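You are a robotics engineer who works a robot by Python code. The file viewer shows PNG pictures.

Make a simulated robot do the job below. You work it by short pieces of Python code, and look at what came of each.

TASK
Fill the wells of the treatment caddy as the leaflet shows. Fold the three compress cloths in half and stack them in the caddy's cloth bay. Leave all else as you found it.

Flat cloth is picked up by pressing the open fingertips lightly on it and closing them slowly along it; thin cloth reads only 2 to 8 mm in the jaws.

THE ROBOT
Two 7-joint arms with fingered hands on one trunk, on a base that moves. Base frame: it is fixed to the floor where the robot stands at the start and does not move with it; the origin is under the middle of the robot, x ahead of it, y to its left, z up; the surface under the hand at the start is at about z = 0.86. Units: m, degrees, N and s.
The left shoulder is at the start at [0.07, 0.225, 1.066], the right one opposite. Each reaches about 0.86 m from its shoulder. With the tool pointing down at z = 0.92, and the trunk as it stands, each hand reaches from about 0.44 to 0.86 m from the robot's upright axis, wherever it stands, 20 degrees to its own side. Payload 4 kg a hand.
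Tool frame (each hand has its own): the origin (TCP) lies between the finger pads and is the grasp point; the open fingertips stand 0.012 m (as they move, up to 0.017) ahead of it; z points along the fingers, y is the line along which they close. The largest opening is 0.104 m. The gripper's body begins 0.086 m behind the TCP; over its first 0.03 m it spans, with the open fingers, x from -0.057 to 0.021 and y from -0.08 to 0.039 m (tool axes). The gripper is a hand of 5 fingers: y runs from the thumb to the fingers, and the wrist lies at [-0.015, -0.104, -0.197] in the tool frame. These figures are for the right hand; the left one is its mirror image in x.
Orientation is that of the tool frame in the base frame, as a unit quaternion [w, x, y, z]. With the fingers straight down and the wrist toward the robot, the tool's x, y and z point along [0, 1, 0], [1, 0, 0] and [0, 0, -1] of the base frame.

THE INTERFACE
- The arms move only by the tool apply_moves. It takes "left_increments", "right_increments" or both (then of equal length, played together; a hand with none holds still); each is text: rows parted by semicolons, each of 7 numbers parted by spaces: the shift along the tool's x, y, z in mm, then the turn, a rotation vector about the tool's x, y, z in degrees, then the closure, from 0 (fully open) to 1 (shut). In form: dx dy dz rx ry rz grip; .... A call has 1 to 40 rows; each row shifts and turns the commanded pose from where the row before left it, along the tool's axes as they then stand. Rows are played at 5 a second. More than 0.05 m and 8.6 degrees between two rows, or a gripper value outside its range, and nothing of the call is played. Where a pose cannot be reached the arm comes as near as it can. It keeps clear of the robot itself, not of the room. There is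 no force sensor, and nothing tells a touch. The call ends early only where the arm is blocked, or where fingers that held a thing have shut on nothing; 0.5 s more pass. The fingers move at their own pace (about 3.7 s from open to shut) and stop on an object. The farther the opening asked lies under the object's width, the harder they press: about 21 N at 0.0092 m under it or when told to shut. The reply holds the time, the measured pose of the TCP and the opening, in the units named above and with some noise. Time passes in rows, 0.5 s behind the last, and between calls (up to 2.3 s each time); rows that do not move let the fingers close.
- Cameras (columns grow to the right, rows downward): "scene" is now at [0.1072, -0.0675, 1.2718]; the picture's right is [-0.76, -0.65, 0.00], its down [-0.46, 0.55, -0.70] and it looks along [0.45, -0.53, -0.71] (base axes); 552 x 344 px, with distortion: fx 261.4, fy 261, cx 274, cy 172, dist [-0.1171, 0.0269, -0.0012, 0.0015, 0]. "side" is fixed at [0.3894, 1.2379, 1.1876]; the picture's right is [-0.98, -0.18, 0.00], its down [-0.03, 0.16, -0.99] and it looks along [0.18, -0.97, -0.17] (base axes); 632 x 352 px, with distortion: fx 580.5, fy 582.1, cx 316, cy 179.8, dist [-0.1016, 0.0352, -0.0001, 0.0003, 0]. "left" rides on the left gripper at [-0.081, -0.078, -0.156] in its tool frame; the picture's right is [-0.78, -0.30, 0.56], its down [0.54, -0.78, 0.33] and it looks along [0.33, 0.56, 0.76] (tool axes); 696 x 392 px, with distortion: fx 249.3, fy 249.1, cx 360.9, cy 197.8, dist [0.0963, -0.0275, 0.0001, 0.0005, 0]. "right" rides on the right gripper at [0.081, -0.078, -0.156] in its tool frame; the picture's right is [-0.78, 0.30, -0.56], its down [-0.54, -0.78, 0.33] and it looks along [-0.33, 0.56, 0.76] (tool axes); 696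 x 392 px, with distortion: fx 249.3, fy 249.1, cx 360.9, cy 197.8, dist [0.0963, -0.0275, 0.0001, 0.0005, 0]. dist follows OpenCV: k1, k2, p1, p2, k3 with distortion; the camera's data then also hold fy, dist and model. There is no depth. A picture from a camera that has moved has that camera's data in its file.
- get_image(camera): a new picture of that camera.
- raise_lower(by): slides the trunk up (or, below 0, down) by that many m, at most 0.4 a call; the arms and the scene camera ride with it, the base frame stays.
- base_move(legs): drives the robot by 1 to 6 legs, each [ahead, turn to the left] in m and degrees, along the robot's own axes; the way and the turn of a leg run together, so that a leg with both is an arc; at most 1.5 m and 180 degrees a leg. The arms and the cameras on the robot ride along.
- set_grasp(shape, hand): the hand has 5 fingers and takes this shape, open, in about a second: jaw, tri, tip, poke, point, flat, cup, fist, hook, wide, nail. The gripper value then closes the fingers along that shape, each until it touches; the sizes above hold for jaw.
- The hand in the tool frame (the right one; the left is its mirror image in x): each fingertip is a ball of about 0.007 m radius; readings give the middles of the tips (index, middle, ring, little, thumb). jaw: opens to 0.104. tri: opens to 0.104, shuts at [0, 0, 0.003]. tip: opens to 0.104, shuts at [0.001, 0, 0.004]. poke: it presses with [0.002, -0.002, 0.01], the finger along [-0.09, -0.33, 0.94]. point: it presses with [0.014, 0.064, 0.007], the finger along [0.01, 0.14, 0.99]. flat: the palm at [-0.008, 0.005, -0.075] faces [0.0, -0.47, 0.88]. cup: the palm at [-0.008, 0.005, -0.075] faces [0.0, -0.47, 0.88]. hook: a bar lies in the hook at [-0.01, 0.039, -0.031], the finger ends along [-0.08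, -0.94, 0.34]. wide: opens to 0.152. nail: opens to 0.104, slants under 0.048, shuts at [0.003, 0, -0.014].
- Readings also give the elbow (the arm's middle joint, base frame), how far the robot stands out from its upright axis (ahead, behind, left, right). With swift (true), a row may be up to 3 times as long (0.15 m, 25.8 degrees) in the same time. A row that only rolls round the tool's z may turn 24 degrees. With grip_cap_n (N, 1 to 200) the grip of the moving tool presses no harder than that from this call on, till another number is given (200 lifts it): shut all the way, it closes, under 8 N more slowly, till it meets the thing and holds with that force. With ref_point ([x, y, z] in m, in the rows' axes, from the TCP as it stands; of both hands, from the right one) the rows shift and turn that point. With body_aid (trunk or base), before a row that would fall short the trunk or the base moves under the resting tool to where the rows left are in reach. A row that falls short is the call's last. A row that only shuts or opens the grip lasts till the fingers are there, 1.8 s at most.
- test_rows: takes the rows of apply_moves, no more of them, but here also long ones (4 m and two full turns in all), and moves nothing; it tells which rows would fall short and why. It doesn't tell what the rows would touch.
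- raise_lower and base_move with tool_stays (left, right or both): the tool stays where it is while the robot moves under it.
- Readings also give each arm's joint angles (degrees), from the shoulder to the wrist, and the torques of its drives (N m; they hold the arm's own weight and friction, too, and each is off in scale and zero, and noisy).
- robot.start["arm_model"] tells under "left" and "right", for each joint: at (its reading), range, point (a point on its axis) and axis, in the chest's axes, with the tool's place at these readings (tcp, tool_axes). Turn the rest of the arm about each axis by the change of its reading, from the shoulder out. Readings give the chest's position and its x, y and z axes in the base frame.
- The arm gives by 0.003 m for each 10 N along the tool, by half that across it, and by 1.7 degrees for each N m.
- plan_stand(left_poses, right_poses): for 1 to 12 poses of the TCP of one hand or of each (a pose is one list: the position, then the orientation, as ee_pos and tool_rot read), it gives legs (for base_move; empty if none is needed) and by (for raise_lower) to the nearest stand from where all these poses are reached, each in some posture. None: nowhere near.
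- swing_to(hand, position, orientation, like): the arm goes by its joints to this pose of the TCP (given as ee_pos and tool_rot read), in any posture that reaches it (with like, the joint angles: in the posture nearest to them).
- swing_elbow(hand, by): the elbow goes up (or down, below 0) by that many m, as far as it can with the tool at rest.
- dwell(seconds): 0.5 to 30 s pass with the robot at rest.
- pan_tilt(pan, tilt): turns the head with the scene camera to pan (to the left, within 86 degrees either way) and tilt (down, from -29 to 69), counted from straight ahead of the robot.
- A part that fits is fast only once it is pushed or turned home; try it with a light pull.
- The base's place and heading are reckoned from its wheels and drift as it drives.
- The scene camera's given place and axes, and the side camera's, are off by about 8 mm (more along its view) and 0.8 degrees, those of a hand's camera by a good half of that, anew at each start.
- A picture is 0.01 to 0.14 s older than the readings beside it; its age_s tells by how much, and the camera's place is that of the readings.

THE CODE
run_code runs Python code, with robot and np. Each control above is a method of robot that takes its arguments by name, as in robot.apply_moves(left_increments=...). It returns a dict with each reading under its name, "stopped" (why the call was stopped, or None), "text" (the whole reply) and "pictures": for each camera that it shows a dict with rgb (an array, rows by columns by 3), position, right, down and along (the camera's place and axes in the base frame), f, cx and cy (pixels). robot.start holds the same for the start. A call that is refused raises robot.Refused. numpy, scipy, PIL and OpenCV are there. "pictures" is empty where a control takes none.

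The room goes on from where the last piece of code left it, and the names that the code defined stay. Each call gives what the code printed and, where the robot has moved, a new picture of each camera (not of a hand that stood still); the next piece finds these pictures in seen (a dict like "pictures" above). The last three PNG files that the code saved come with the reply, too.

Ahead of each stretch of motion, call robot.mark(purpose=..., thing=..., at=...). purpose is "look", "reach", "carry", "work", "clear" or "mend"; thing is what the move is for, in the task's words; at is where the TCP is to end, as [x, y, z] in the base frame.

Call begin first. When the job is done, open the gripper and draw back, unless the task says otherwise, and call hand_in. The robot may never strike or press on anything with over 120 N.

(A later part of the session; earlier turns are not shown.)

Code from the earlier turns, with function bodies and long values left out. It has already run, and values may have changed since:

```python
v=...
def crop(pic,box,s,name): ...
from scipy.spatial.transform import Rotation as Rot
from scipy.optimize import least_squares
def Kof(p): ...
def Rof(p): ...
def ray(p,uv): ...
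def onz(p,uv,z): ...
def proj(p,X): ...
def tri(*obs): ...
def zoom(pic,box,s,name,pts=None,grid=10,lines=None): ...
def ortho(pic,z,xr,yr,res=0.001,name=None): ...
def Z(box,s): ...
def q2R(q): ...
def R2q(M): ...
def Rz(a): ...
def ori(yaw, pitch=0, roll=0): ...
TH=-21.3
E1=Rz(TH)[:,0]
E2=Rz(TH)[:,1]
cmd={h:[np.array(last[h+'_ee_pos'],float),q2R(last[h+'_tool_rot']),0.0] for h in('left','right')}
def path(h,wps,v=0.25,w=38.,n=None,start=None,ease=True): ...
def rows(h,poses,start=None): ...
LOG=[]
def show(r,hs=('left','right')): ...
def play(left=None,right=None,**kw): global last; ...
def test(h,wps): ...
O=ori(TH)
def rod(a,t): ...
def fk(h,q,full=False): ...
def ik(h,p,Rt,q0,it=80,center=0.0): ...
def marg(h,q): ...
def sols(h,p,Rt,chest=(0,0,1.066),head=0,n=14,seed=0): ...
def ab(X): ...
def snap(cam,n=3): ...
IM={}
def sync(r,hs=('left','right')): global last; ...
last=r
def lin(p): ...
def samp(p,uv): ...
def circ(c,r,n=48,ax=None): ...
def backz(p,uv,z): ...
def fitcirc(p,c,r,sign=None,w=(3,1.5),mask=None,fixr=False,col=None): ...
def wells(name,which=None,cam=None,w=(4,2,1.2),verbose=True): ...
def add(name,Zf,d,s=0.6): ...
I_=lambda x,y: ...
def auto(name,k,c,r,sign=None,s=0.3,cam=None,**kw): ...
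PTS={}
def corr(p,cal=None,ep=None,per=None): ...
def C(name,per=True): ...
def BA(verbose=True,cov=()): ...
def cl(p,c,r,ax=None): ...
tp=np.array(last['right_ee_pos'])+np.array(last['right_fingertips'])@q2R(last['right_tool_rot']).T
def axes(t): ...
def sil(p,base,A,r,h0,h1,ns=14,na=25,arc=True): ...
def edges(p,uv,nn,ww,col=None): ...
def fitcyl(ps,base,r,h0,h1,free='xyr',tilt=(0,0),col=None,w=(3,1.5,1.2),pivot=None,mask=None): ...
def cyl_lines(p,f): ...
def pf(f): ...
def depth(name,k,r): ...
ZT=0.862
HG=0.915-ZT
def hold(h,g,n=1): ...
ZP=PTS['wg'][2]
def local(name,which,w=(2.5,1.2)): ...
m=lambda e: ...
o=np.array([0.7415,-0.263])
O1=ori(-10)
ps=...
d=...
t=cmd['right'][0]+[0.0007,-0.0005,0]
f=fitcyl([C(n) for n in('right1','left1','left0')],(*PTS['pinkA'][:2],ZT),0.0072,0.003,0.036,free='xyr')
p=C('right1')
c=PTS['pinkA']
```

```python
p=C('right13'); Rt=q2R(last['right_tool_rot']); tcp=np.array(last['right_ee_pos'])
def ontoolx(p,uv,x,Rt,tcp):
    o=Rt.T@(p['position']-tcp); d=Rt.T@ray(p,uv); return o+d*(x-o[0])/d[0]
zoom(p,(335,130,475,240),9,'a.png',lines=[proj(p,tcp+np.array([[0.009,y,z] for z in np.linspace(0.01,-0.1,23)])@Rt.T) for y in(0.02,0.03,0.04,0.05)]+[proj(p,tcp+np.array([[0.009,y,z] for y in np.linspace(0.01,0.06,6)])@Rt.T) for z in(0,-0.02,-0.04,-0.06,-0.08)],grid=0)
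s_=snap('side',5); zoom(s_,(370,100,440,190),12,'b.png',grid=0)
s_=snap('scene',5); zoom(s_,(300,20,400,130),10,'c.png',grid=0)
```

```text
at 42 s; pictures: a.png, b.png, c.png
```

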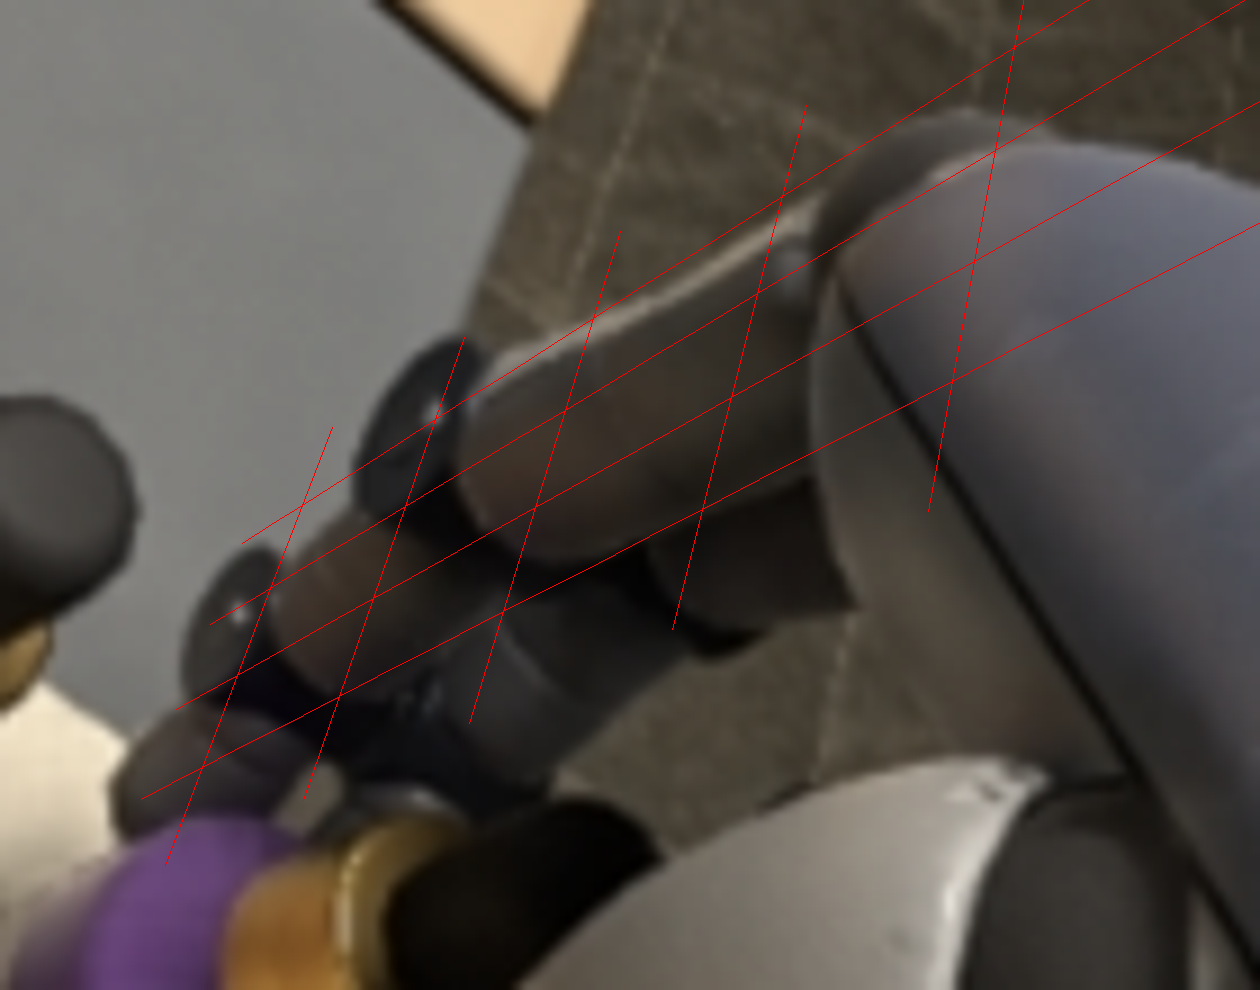

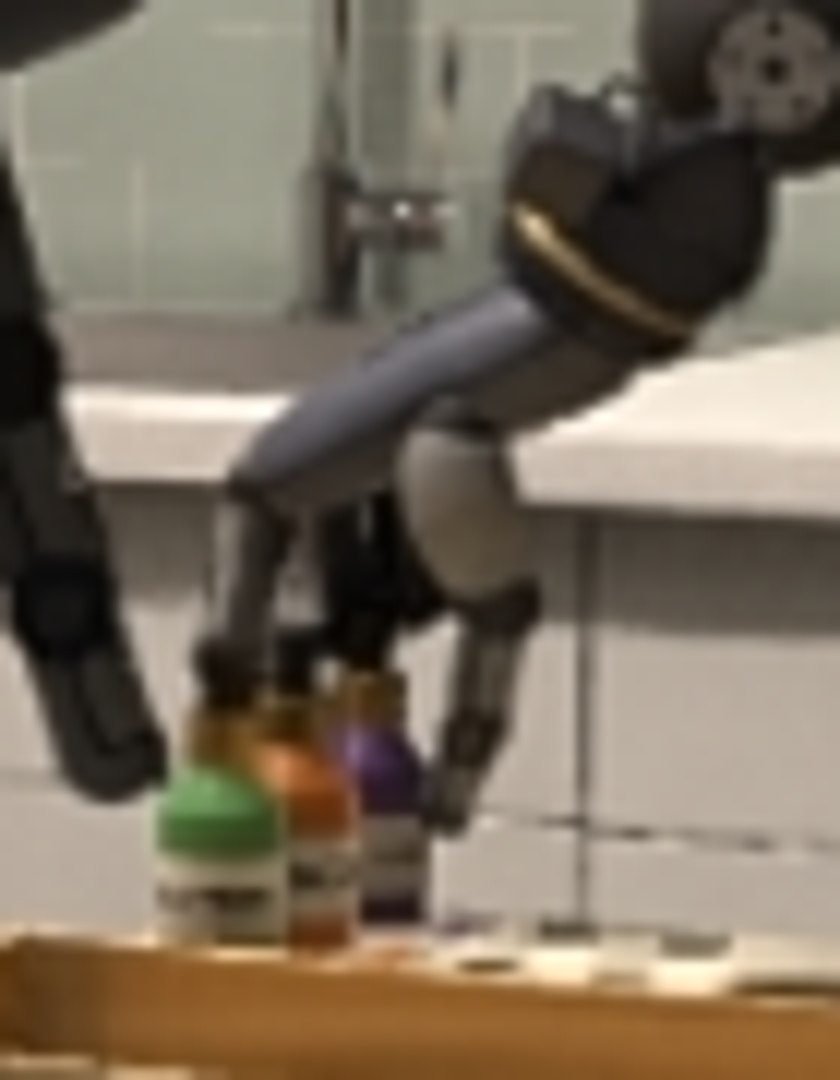

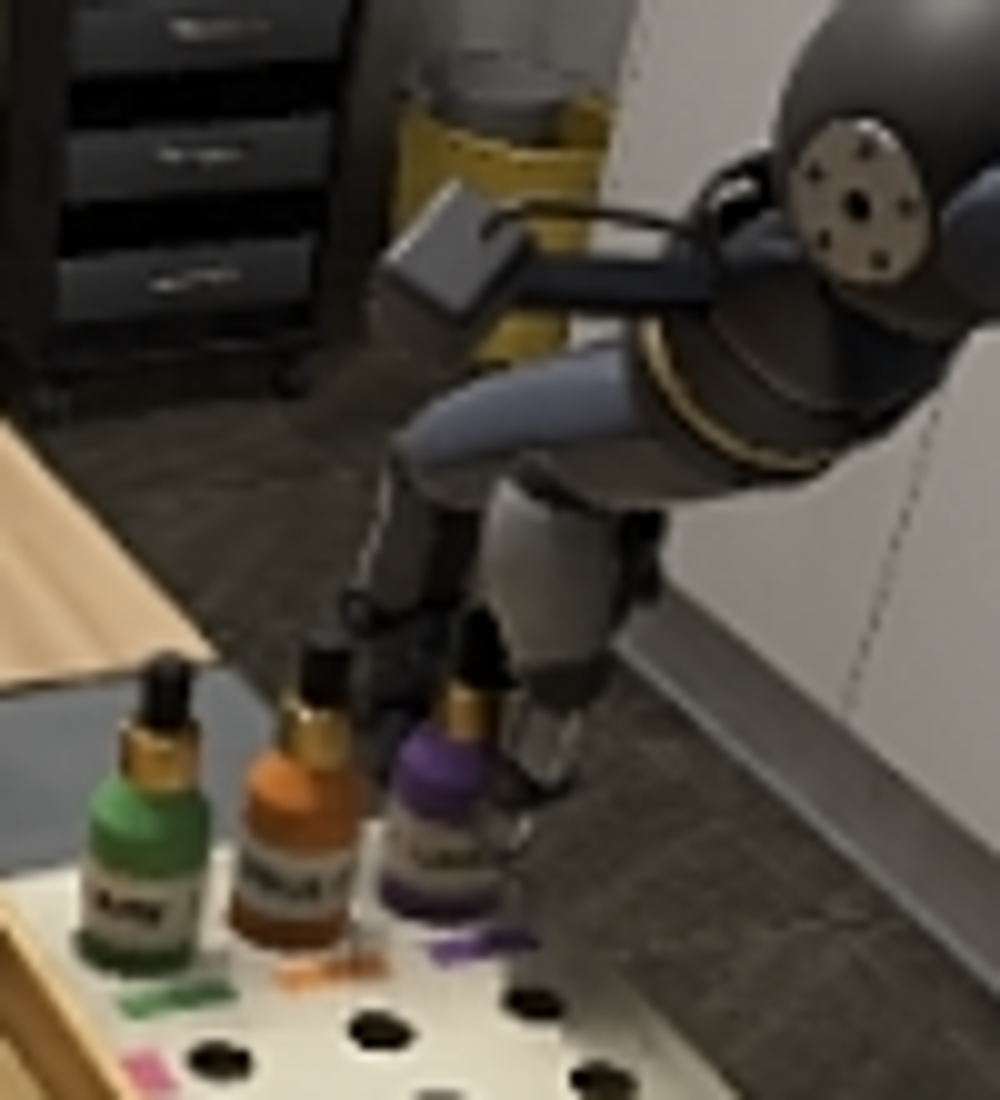

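```python
OP=ori(TH-45); OB=ori(TH+52); HV=0.040
local('right13',['p1','p2','p3','b1','b2'])
print(test('right',[((0.4655,-0.588,1.02),O),((0.6826,-0.22,1.0),ori(-30)),((0.6826,-0.22,0.902),ori(-30)),((0.6826,-0.22,1.0),ori(-30)),((0.4486,-0.483,1.02),OP),((0.4486,-0.483,0.912),OP),((0.4486,-0.483,1.02),OP),((0.7656,-0.09,1.0),ori(15)),((0.7656,-0.09,0.902),ori(15)),((0.414,-0.566,1.02),OP),((0.414,-0.566,0.912),OP),((0.835,-0.083,1.0),ori(12)),((0.835,-0.083,0.902),ori(12)),((0.38,-0.552,1.0),OB),((0.38,-0.552,0.912),OB),((0.4155,-0.469,0.912),OB)]))
robot.mark(purpose='clear',thing='purple bottle',at=[t[0],t[1],1.0])
play(right=hold('right',0.5))
o=PTS['pinkA']; O1=ori(-30)
robot.mark(purpose='reach',thing='pink vial',at=[o[0],o[1],ZT+HV])
ps=path('right',[((t[0],t[1],0.985),O,0.5),((t[0]+0.02,t[1]+0.04,1.018),ori(-22),0.5),((o[0]-0.05,o[1]-0.07,0.995),ori(-29),0.62),((o[0],o[1],0.95),O1,0.66),((o[0],o[1],ZT+HV),O1,0.66)],v=0.18)
play(right=ps); print(last['right_fingertips'])
IM['right14']=snap('right',3); p=C('right14')
f=fitcyl([p],(o[0],o[1],ZT),0.0077,0.003,0.038,free='xy',col=(1,-.7,-.3)); pf(f); print(o)
tp=np.array(last['right_ee_pos'])+np.array(last['right_fingertips'])@q2R(last['right_tool_rot']).T
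zoom(p,(305,190,405,290),10,'a.png',lines=cyl_lines(p,f)+[cl(p,o,0.0066)],pts=np.r_[f['e'][0],proj(p,tp)],grid=0)
```

```text
p1 [-0.3  0.1] 18.0 0.01 48
  p2 [-0.3  0.3] 18.0 0.05 48
  p3 [-0.2  0.4] 17.9 0.06 48
  b1 [-0.2  0.1] 18.0 0.03 48
  b2 [-0.3  0.2] 18.0 0.05 48
Traceback (most recent call last):
  File "code30", line 4, in <module>
    print(test('right',[((0.4655,-0.588,1.02),O),((0.6826,-0.22,1.0),ori(-30)),((0.6826,-0.22,0.902),ori(-30)),((0.6826,-0.22,1.0),ori(-30)),((0.4486,-0.483,1.02),OP),((0.4486,-0.483,0.912),OP),((0.4486,-0.483,1.02),OP),((0.7656,-0.09,1.0),ori(15)),((0.7656,-0.09,0.902),ori(15)),((0.414,-0.566,1.02),OP),((0.414,-0.566,0.912),OP),((0.835,-0.083,1.0),ori(12)),((0.835,-0.083,0.902),ori(12)),((0.38,-0.552,1.0),OB),((0.38,-0.552,0.912),OB),((0.4155,-0.469,0.912),OB)]))
          ~~~~^^^^^^^^^^^^^^^^^^^^^^^^^^^^^^^^^^^^^^^^^^^^^^^^^^^^^^^^^^^^^^^^^^^^^^^^^^^^^^^^^^^^^^^^^^^^^^^^^^^^^^^^^^^^^^^^^^^^^^^^^^^^^^^^^^^^^^^^^^^^^^^^^^^^^^^^^^^^^^^^^^^^^^^^^^^^^^^^^^^^^^^^^^^^^^^^^^^^^^^^^^^^^^^^^^^^^^^^^^^^^^^^^^^^^^^^^^^^^^^^^^^^^^^^^^^^^^^^^^^^^^^^^^^^^^^^^^^^^^^^^^^^^^^^^^^^^^^^^^^^^^^^^^^^^^^^^^^^^^^^^^^^^^^^^^^^^^^^^^^^^^^^^^^^^^^^^^^^^^^^^^^^^^^^^^^^^^^^^^^^^^^^^^^^^^^^^^^^^^^^^^^^^^^^^^^^^^^^^^^^^^^^^^^^^^^^^^^^^^^^^^^^^^^^^^^^^
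  File "code4", line 60, in test
    r=robot.test_rows(**{h+'_increments':rows(h,[(np.array(p,float),Rm,0) for p,Rm in wps])}); return r['text'] if isinstance(r,dict) else r
Refused: row 14 goes too far
at 42 s; pictures: scene, side
```

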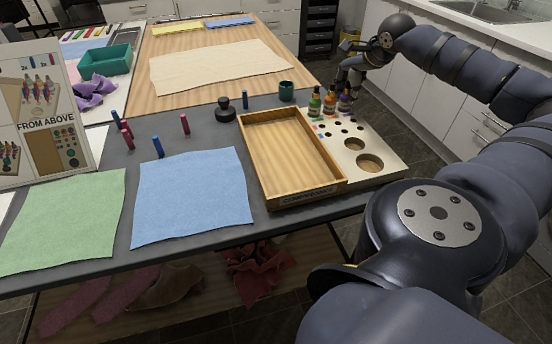

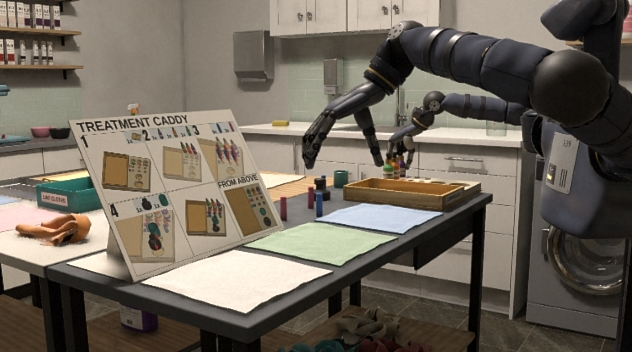

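```python
print(test('right',[((0.4655,-0.588,1.02),O),((0.6826,-0.22,1.0),ori(-30)),((0.6826,-0.22,0.902),ori(-30)),((0.6826,-0.22,1.0),ori(-30)),((0.4486,-0.483,1.02),OP),((0.4486,-0.483,0.912),OP),((0.4486,-0.483,1.02),OP),((0.7656,-0.09,1.0),ori(15)),((0.7656,-0.09,0.902),ori(15)),((0.414,-0.566,1.02),OP),((0.414,-0.566,0.912),OP)]))
print(test('right',[((0.4655,-0.588,1.02),O),((0.835,-0.083,1.0),ori(12)),((0.835,-0.083,0.902),ori(12)),((0.38,-0.552,1.0),OB),((0.38,-0.552,0.912),OB),((0.4155,-0.469,0.912),OB)]))
```

```text
right hand would fall short: row 8, 9 (row 8: joint 1, 2 at its end (1 is at the shoulder); short by 0.028 m and 4.0 degrees; another posture of the arm reaches the last pose; with body_aid the robot looks for a place from which the rows are in reach)
right fingertips at the last pose, as now bent (base frame): [[0.429, -0.579, 0.908], [0.412, -0.585, 0.908], [0.389, -0.571, 0.978], [0.378, -0.576, 0.983], [0.405, -0.546, 0.909]]
right hand would fall short: row 2 (row 2: the arm is stretched; short by 0.009 m and 0.0 degrees; another posture of the arm reaches the last pose; with body_aid the robot looks for a place from which the rows are in reach)
right fingertips at the last pose, as now bent (base frame): [[0.426, -0.452, 0.908], [0.435, -0.468, 0.908], [0.424, -0.493, 0.978], [0.43, -0.503, 0.983], [0.396, -0.48, 0.909]]
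at 42 s; pictures: scene, side
```

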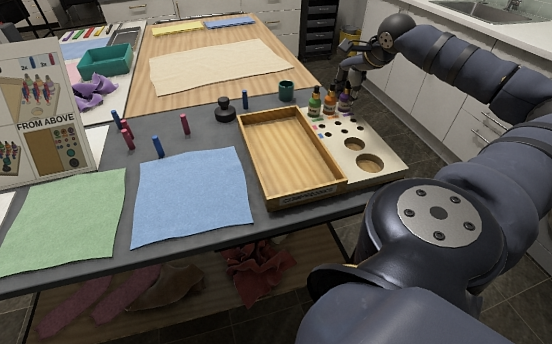

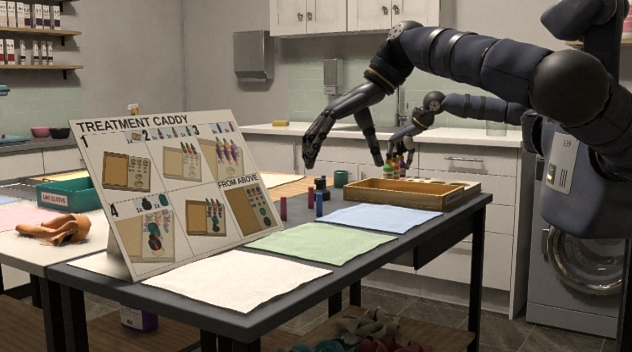

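```python
PV=-10
OP=ori(TH,PV); OB=ori(TH+50,PV)
print(OP[:,2])
print(test('right',[((0.4655,-0.588,1.02),O),((0.6826,-0.22,0.96),ori(-10,PV)),((0.6826,-0.22,0.902),ori(-10,PV)),((0.4486,-0.483,1.02),OP),((0.4486,-0.483,0.912),OP),((0.4486,-0.483,1.0),OP),((0.7656,-0.09,0.98),ori(15,PV)),((0.7656,-0.09,0.902),ori(15,PV)),((0.414,-0.566,1.02),OP),((0.414,-0.566,0.912),OP)]))
print(test('right',[((0.4655,-0.588,1.02),O),((0.835,-0.083,0.96),ori(12,PV)),((0.835,-0.083,0.902),ori(12,PV)),((0.38,-0.552,1.0),OB),((0.38,-0.552,0.912),OB),((0.4155,-0.469,0.912),OB),((0.644,-0.13,0.92),ori(10,PV))]))
```

```text
[ 0.1618 -0.0631 -0.9848]
every row is in reach
right fingertips at the last pose, as now bent (base frame): [[0.434, -0.564, 0.911], [0.427, -0.58, 0.911], [0.389, -0.583, 0.976], [0.384, -0.594, 0.981], [0.394, -0.558, 0.906]]
every row is in reach
right fingertips at the last pose, as now bent (base frame): [[0.661, -0.118, 0.919], [0.663, -0.136, 0.919], [0.632, -0.157, 0.984], [0.634, -0.169, 0.989], [0.623, -0.134, 0.913]]
at 42 s; pictures: scene, side
```

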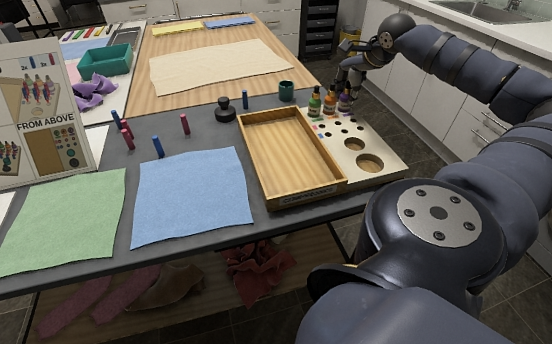

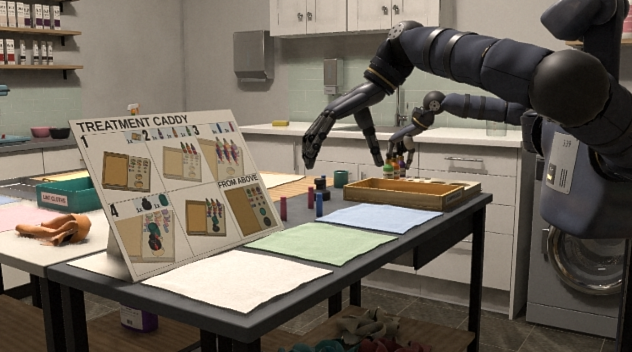

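```python
robot.mark(purpose='clear',thing='purple bottle',at=[t[0],t[1],1.0])
play(right=hold('right',0.5))
o=PTS['pinkA']; O1=ori(-10,PV); HV=0.040
robot.mark(purpose='reach',thing='pink vial',at=[o[0],o[1],ZT+HV])
ps=path('right',[((t[0],t[1],0.985),O,0.5),((t[0]+0.02,t[1]+0.04,1.018),ori(-20,-1),0.5),((o[0]-0.05,o[1]-0.07,0.995),ori(-12,-9),0.62),((o[0],o[1],0.95),O1,0.68),((o[0],o[1],ZT+HV),O1,0.68)],v=0.18)
play(right=ps); print(last['right_fingertips'])
IM['right14']=snap('right',3); p=C('right14')
PINK=(1,-.7,-.3); BLUE=(-.8,-.2,1)
f=fitcyl([p],(o[0],o[1],ZT),0.0077,0.003,0.038,free='xy',col=PINK); pf(f); print(o)
tp=np.array(last['right_ee_pos'])+np.array(last['right_fingertips'])@q2R(last['right_tool_rot']).T; print(tp[[0,1,4]])
zoom(p,(305,190,405,290),10,'a.png',lines=cyl_lines(p,f)+[cl(p,o,0.0066)],pts=np.r_[f['e'][0],proj(p,tp)],grid=0)
```

```text
t 44.1 stopped None chest z 1.0703
right [0.4656, -0.588, 0.9253] err mm [-0.  -0.4  0.3] deg [ 0.03  0.16 -0.05] gap 0.0512 q [82.8, 112.4, -76.5, 100.5, 80.6, -61.7, 22.5] elb [0.056, -0.536, 1.088]
t 47.8 stopped None chest z 1.0691
right [0.6828, -0.2201, 0.9017] err mm [ 0.2 -0.4 -0.3] deg [ 0.23  0.05 -0.07] gap 0.033 q [76.3, 57.1, -70.2, 101.0, 42.8, -76.9, 63.6] elb [0.341, -0.44, 1.03]
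[[0.0087, 0.0233, 0.0039], [-0.009, 0.0238, 0.0037], [-0.0251, -0.0075, -0.055], [-0.0365, -0.0079, -0.0615], [-0.0001, -0.0254, 0.0028]]
base [ 0.6819 -0.2185  0.862 ] tilt [0. 0.] d 15.4 med 0.12 53
[ 0.6826 -0.2197  0.9178]
[[ 0.7076 -0.2157  0.9019]
 [ 0.7049 -0.2332  0.9021]
 [ 0.6586 -0.2159  0.8946]]
at 48 s; pictures: scene, right, side, a.png
```

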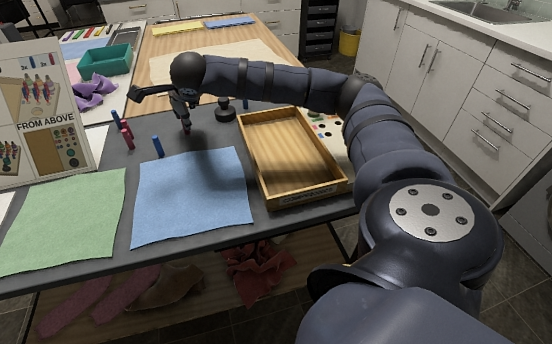

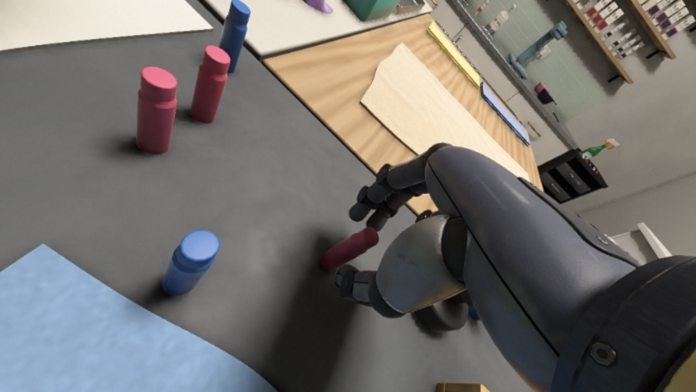

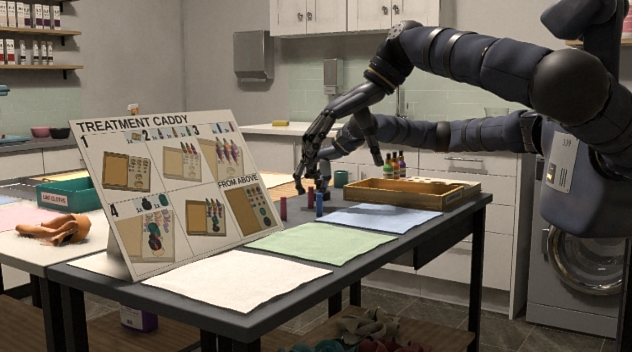

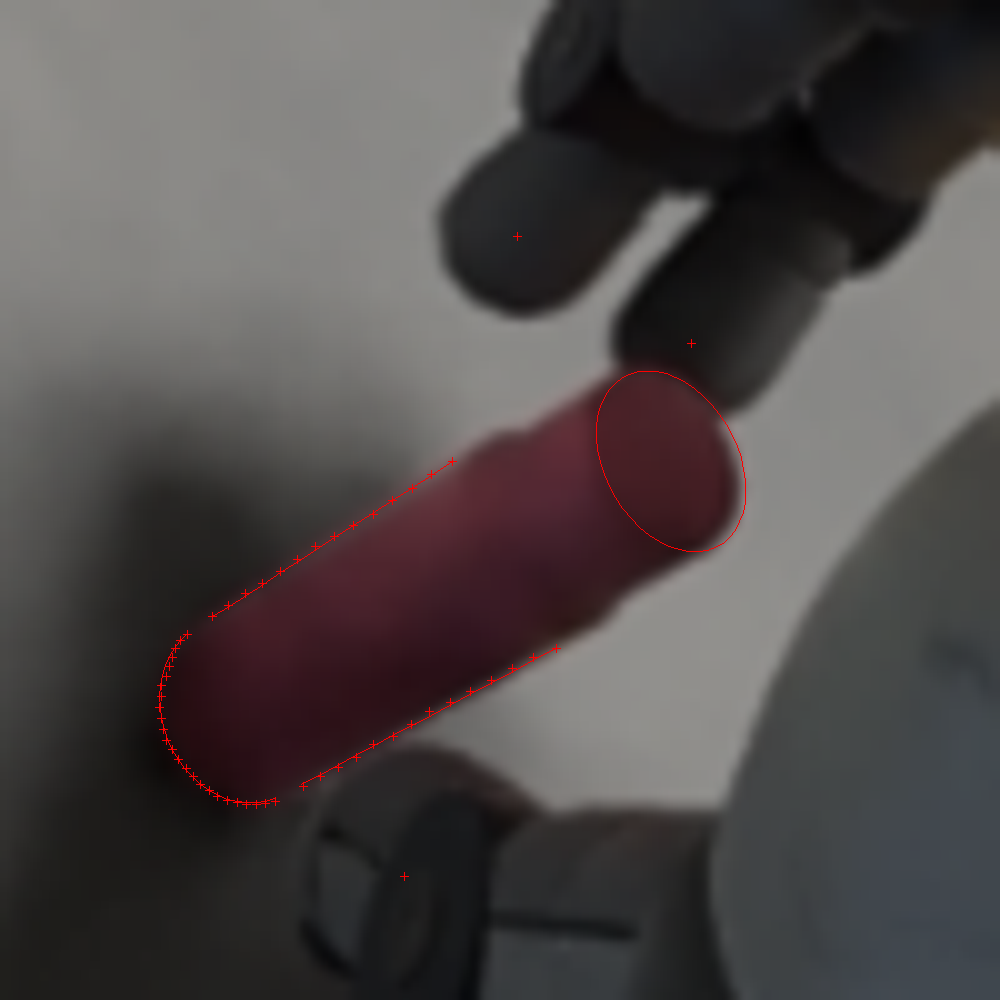

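```python
for k in('pinkB','pinkC','blueA'): auto('right14',k,PTS[k],0.0066,sign=-1,w=(2.5,1.2),cam=p,col=(1,0,0) if 'pink' in k else (0,.3,1))
auto('right14','pinkA',PTS['pinkA'],0.0068,sign=-1,w=(1.5,1.2),cam=p,col=PINK,mask=lambda e:(e[:,0]-370)+(e[:,1]-236)*0.3>0,fixr=True,s=0.6)
c=cmd['right']; play(right=[(c[0]+[0,0.0007,0],c[1],0.68),(c[0]+[0,0.0007,0],c[1],1.0),(c[0]+[0,0.0007,0],c[1],1.0)],grip_cap_n=6); print(last['right_fingertips'])
IM['right15']=snap('right',3); p=C('right15')
zoom(p,(305,190,405,290),10,'a.png',lines=cyl_lines(p,f)+[cl(p,o,0.0066)],grid=0)
```

```text
right14 pinkB [159.7  77.2] [ 0.7216 -0.0791  0.9179] d 13.5 rms 0.07 48
right14 pinkC [217.9  54.1] [ 0.7653 -0.0902  0.9179] d 13.7 rms 0.12 48
right14 blueA [200.4 244.6] [ 0.644  -0.1286  0.9178] d 13.0 rms 0.16 48
right14 pinkA [370.5 234.9] [ 0.6826 -0.2185  0.9178] d 13.6 rms 0.11 21
t 49.9 stopped None chest z 1.069
right [0.6831, -0.2189, 0.902] err mm [0.5 0.1 0. ] deg [ 0.16  0.13 -0.08] gap 0.007 q [76.4, 56.9, -70.2, 101.0, 42.9, -77.0, 63.6] elb [0.342, -0.439, 1.03]
[[0.0086, 0.0101, 0.0045], [-0.0076, 0.011, 0.0037], [-0.0247, -0.0077, -0.0604], [-0.0357, -0.0085, -0.066], [0.0005, -0.0136, 0.0028]]
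at 50 s; pictures: scene, right, side, a.png
```

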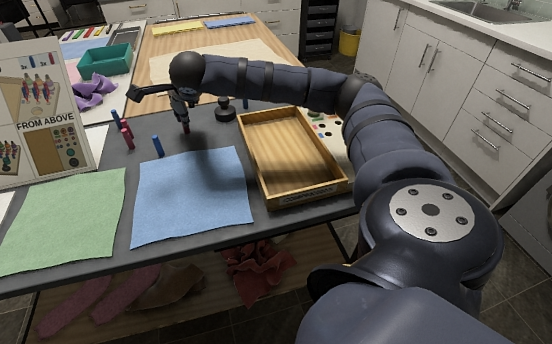

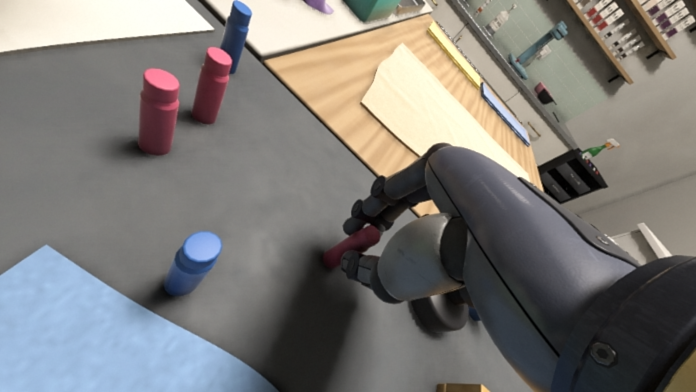

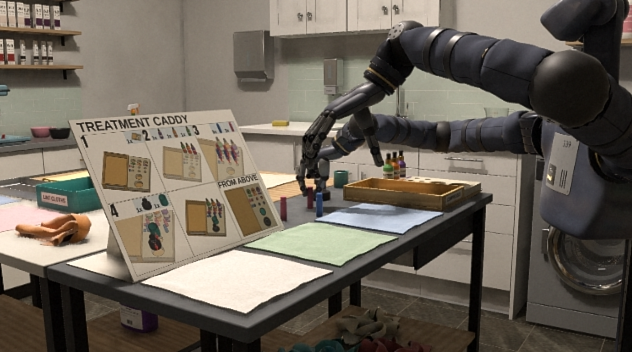

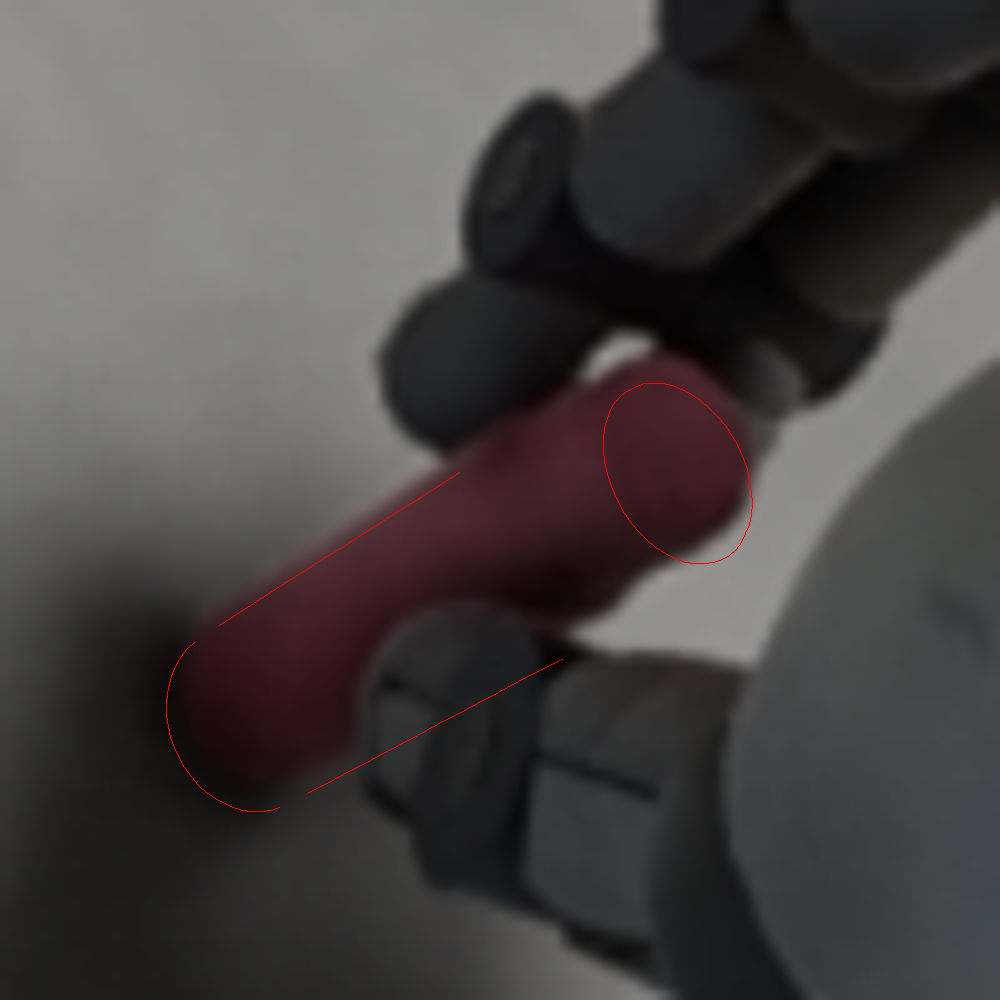

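```python
ZT=0.8612; HV=0.902-ZT
w=PTS['p1']; c=cmd['right'][0]
robot.mark(purpose='carry',thing='pink vial',at=[w[0],w[1],0.912])
def v3(xy,z): return np.array([xy[0],xy[1],z])
play(right=path('right',[(v3(c,0.935),O1,1),(v3(c-0.04*E1-0.02*E2,0.975),ori(-12,PV),1),(v3(w-0.012*E1+0.04*E2,0.975),OP,1),(v3(w-0.003*E1,0.955),OP,1),(v3(w,ZP+HV+0.006),OP,1)],v=0.17))
print(last['right_fingertips'])
IM['right16']=snap('right',3); p=C('right16')
def fitvial(p,col,hv=None,w=(3,1.5,1.2)):
    """vial in the hand: body sides, foot arc, cap sides and far rim; held in the groove"""
    hv=hv or HV; Rt=cmd['right'][1]; camoff=np.array([0.081,-0.078,-0.156])
    raw=IM[p['name']]; Rc=Rof(raw).T; Rt=Rc@RCT.T; tcp=raw['position']-Rt@CT
    G=tcp+Rt@np.array([0.0002,-0.0005,0.0035]); hg=hv-(tcp[2]-G[2])
    def model(x):
        A=axes(x[3:5]); u1,n1=sil(p,x[:3],A,0.0077,0.003,0.040)
        u2,n2=sil(p,x[:3]+A[:,2]*0.0565,A@np.diag([1,-1,-1]),0.0069,0.001,0.007,ns=3,na=5,arc=False)
        top=circ(x[:3]+A[:,2]*0.0565,0.0069,24,A); u3=proj(p,top); n3=np.roll(u3,-1,0)-np.roll(u3,1,0); n3=np.c_[n3[:,1],-n3[:,0]]; n3/=np.linalg.norm(n3,axis=1)[:,None]; n3*=np.sign((n3*(u3-u3.mean(0))).sum(1))[:,None]
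        return np.r_[u1,u2,u3],np.r_[n1,n2,n3]
    x=np.r_[G[:2],G[2]-hg,0,0]
    u,n=model(x); dirn=u[-24:].mean(0)-proj(p,x[:3])[0]; dirn/=np.linalg.norm(dirn)
    use=np.ones(len(u),bool); use[-24:]=n[-24:]@dirn>0.05
    th=proj(p,tcp+Rt@np.array([0,-0.0136,0.0028]))[0]
    use&=(np.linalg.norm(u-th,axis=1)>13.5)&~((u[:,1]>th[1]-10)&(u[:,0]>th[0]))
    for ww in w:
        e,ok,st=edges(p,*model(x),ww,col); ok&=use
        def res(y):
            u,n=model(y); r_=((e-u)*n).sum(1)[ok]/0.5; r_=np.sign(r_)*np.sqrt(np.log1p(r_**2))
            a=axes(y[3:5])[:,2]; return np.r_[r_*0.6,(y[:3]+a*hg-G)/np.array([0.0012,0.0012,0.0006]),y[3:5]/0.08]
        f=least_squares(res,x,x_scale=[.001,.001,.001,.02,.02]); x=f.x
    u,n=model(x); a=axes(x[3:5])[:,2]
    print('foot',x[:3].round(4),'lean deg (x,y)',np.degrees(a[:2]).round(1),'grip off mm',((x[:3]+a*hg-G)*1000).round(1),'n',ok.sum(),'med',np.median(np.abs(((e-u)*n).sum(1)[ok])).round(2))
    return dict(foot=x[:3],a=a,e=e[ok],lines=[u[:14],u[14:28],u[28:53],u[-24:]])
# camera in the tool frame, from the start picture
_R=q2R([0,0.70711,0.70711,0]); CT=np.array([0.081,-0.078,-0.156])
_o=[]
for r_ in LOG:
    if 'right' in r_['pictures']:
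        pp=r_['pictures']['right']; Rt=q2R(r_['right_tool_rot']); _o.append((Rt.T@(np.array(pp['position'])-r_['right_ee_pos']),Rt.T@Rof(pp).T))
print(len(_o))
CT=np.mean([a for a,b in _o],0); RCT=Rot.from_matrix([b for a,b in _o]).mean().as_matrix(); print(CT,np.std([a for a,b in _o],0))
p['name']='right16'; v=fitvial(p,PINK)
d=local('right16',['p2','p3','b1','b2','b3']); print('well',PTS['p1']+d)
zoom(p,(295,190,405,290),10,'a.png',lines=v['lines']+[cl(p,PTS['p1']+d,0.009)],pts=v['e'],grid=0)
zoom(snap('scene',4),(280,50,380,150),9,'b.png',grid=0)
```

```text
t 53.2 stopped None chest z 1.0679
right [0.4486, -0.4826, 0.9383] err mm [-0.1  0.   0. ] deg [-0.18  0.05  0.1 ] gap 0.0059 q [80.7, 119.8, -74.8, 127.8, 64.4, -58.2, 48.8] elb [0.016, -0.526, 1.097]
[[0.0105, 0.0105, 0.0041], [-0.0092, 0.0103, 0.0036], [-0.0256, -0.0041, -0.0654], [-0.0371, -0.0059, -0.0706], [-0.0005, -0.0122, 0.0029]]
0
numpy/_core/fromnumeric.py:3860: RuntimeWarning: Mean of empty slice.
  return _methods._mean(a, axis=axis, dtype=dtype,
numpy/_core/_methods.py:144: RuntimeWarning: invalid value encountered in scalar divide
  ret = ret.dtype.type(ret / rcount)
Traceback (most recent call last):
  File "code35", line 40, in <module>
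    CT=np.mean([a for a,b in _o],0); RCT=Rot.from_matrix([b for a,b in _o]).mean().as_matrix(); print(CT,np.std([a for a,b in _o],0))
                                         ~~~~~~~~~~~~~~~^^^^^^^^^^^^^^^^^^^
ValueError: Expected `matrix` to have shape (3, 3) or (N, 3, 3), got (0,)
at 53 s; pictures: scene, right, side
```

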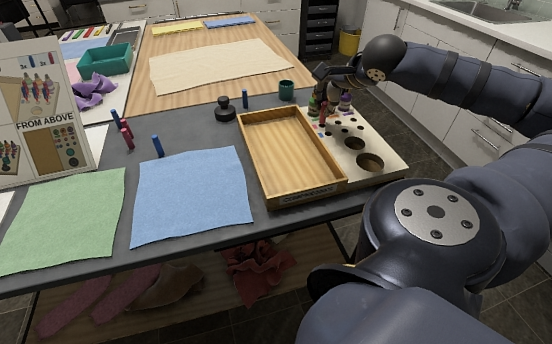

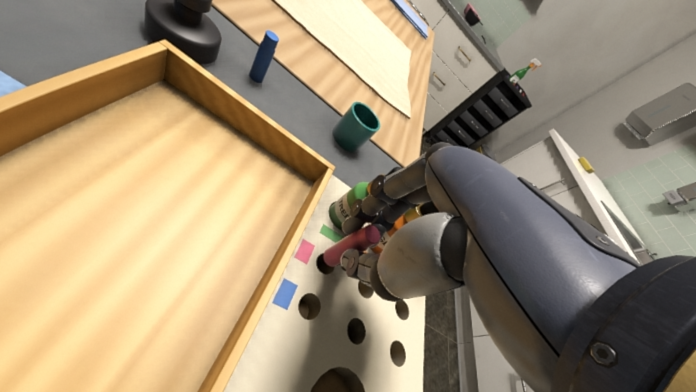

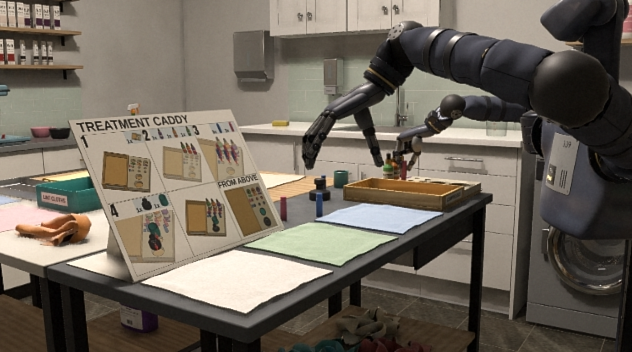

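```python
_o=[]
for n,pp in IM.items():
    if pp['cam']!='right': continue
    for r_ in LOG+[robot.start]:
        Rt=q2R(r_['right_tool_rot']); c_=Rt.T@(np.array(pp['position'])-r_['right_ee_pos'])
        if np.linalg.norm(c_-[0.081,-0.078,-0.156])<0.0018: _o.append((c_,Rt.T@Rof(pp).T))
CT=np.mean([a for a,b in _o],0); RCT=Rot.from_matrix([b for a,b in _o]).mean().as_matrix(); print(len(_o),CT,np.std([a for a,b in _o],0))
p['name']='right16'; v=fitvial(p,PINK)
d=local('right16',['p3','b1','b2','b3']); print('well',PTS['p1']+d)
zoom(p,(295,190,405,290),10,'a.png',lines=v['lines']+[cl(p,PTS['p1']+d,0.009)],pts=v['e'],grid=0)
zoom(snap('scene',4),(280,50,380,150),9,'b.png',grid=0)
```

```text
22 [ 0.0814 -0.0771 -0.156 ] [0.0004 0.0002 0.0002]
foot [ 0.4516 -0.4842  0.8977] lean deg (x,y) [-1.1  1.6] grip off mm [ 2.  -0.7  0.3] n 57 med 0.19
  p3 [-0.7  0.6] 17.6 0.08 44
  b1 [-0.7  0.5] 17.9 0.08 48
  b2 [-0.7  0.5] 17.8 0.06 48
  b3 [-0.7  0.7] 17.7 0.02 48
well [ 0.448  -0.4821  0.8914]
at 53 s; pictures: a.png, b.png
```

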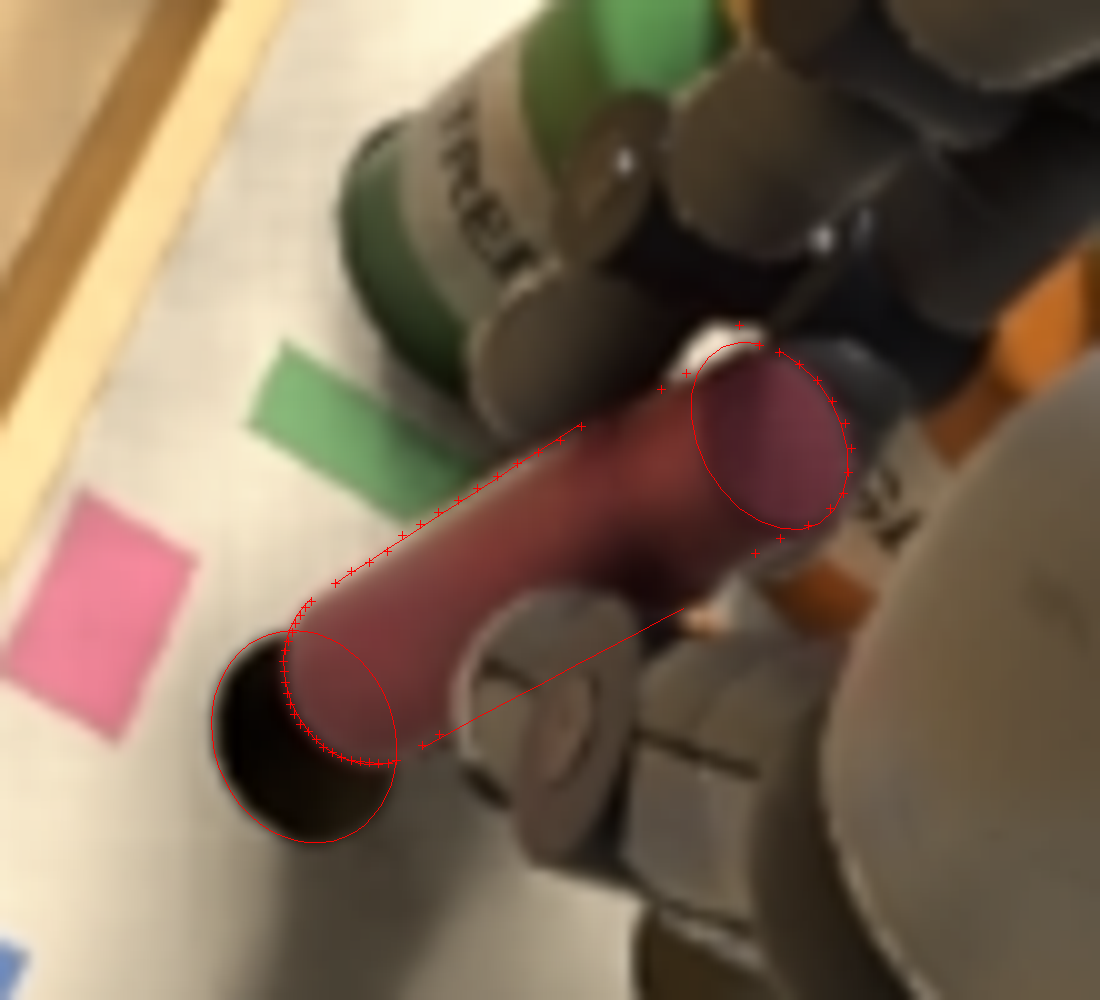

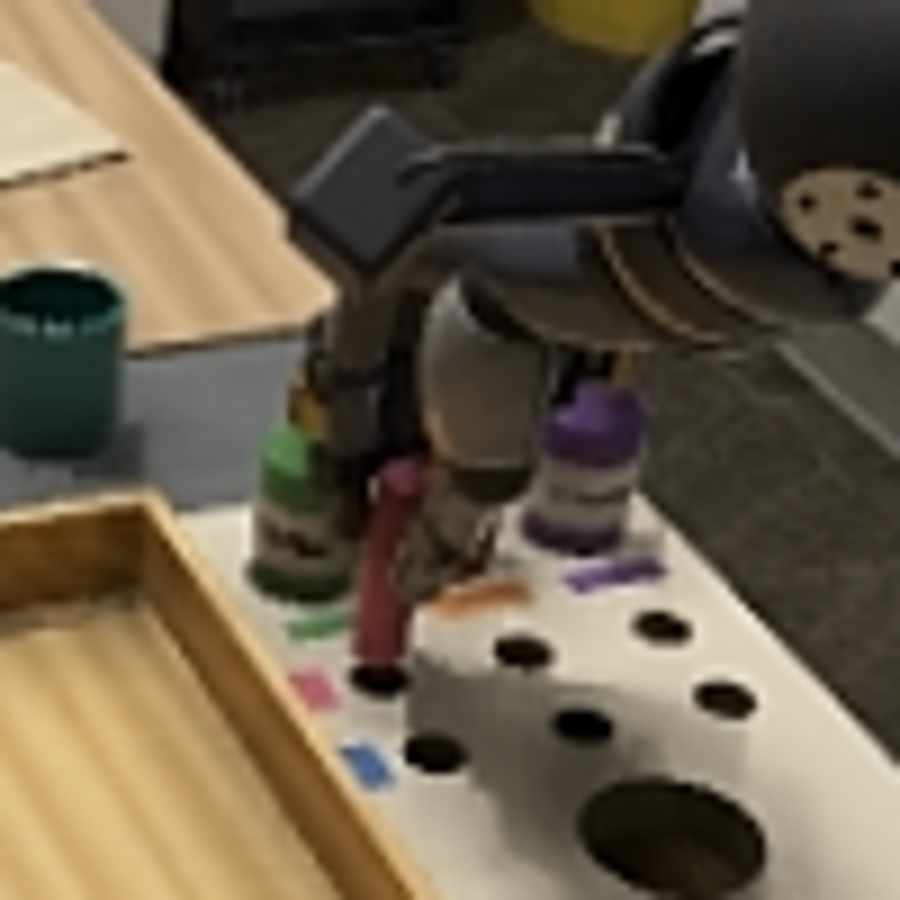

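```python
def insert(v,well,zend,thing):
    t=cmd['right'][0]+np.r_[(well-v['foot'])[:2],0]; Rm=cmd['right'][1]; z0=cmd['right'][0][2]
    robot.mark(purpose='carry',thing=thing,at=[t[0],t[1],zend])
    t2=t-np.r_[v['a'][:2],0]*0.008
    ps=[(v3(t,z0-0.001),Rm,1),(v3(t,z0-0.003),Rm,1)]
    n=int(np.ceil((z0-0.003-zend)/0.005))
    ps+=[(v3(t+(t2-t)*i/n,z0-0.003+(zend-z0+0.003)*i/n),Rm,1) for i in range(1,n+1)]
    play(right=ps); print(last['right_fingertips'])
insert(v,PTS['p1']+d,0.9125,'pink vial')
IM['right17']=snap('right',3); p=C('right17'); p['name']='right17'
zoom(p,(295,190,405,290),10,'a.png',lines=v['lines']+[cl(p,PTS['p1']+d,0.009)],grid=0)
zoom(snap('scene',4),(280,50,380,150),9,'b.png',grid=0)
```

```text
t 55.2 stopped None chest z 1.0679
right [0.4453, -0.4804, 0.9124] err mm [-0.   0.4 -0.1] deg [-0.28 -0.02  0.09] gap 0.0059 q [79.7, 120.5, -79.7, 129.1, 59.3, -54.3, 52.3] elb [0.012, -0.525, 1.098]
[[0.0105, 0.0105, 0.0041], [-0.0092, 0.0103, 0.0036], [-0.0256, -0.0041, -0.0654], [-0.0371, -0.0059, -0.0706], [-0.0005, -0.0122, 0.0029]]
at 55 s; pictures: scene, right, side, a.png, b.png
```

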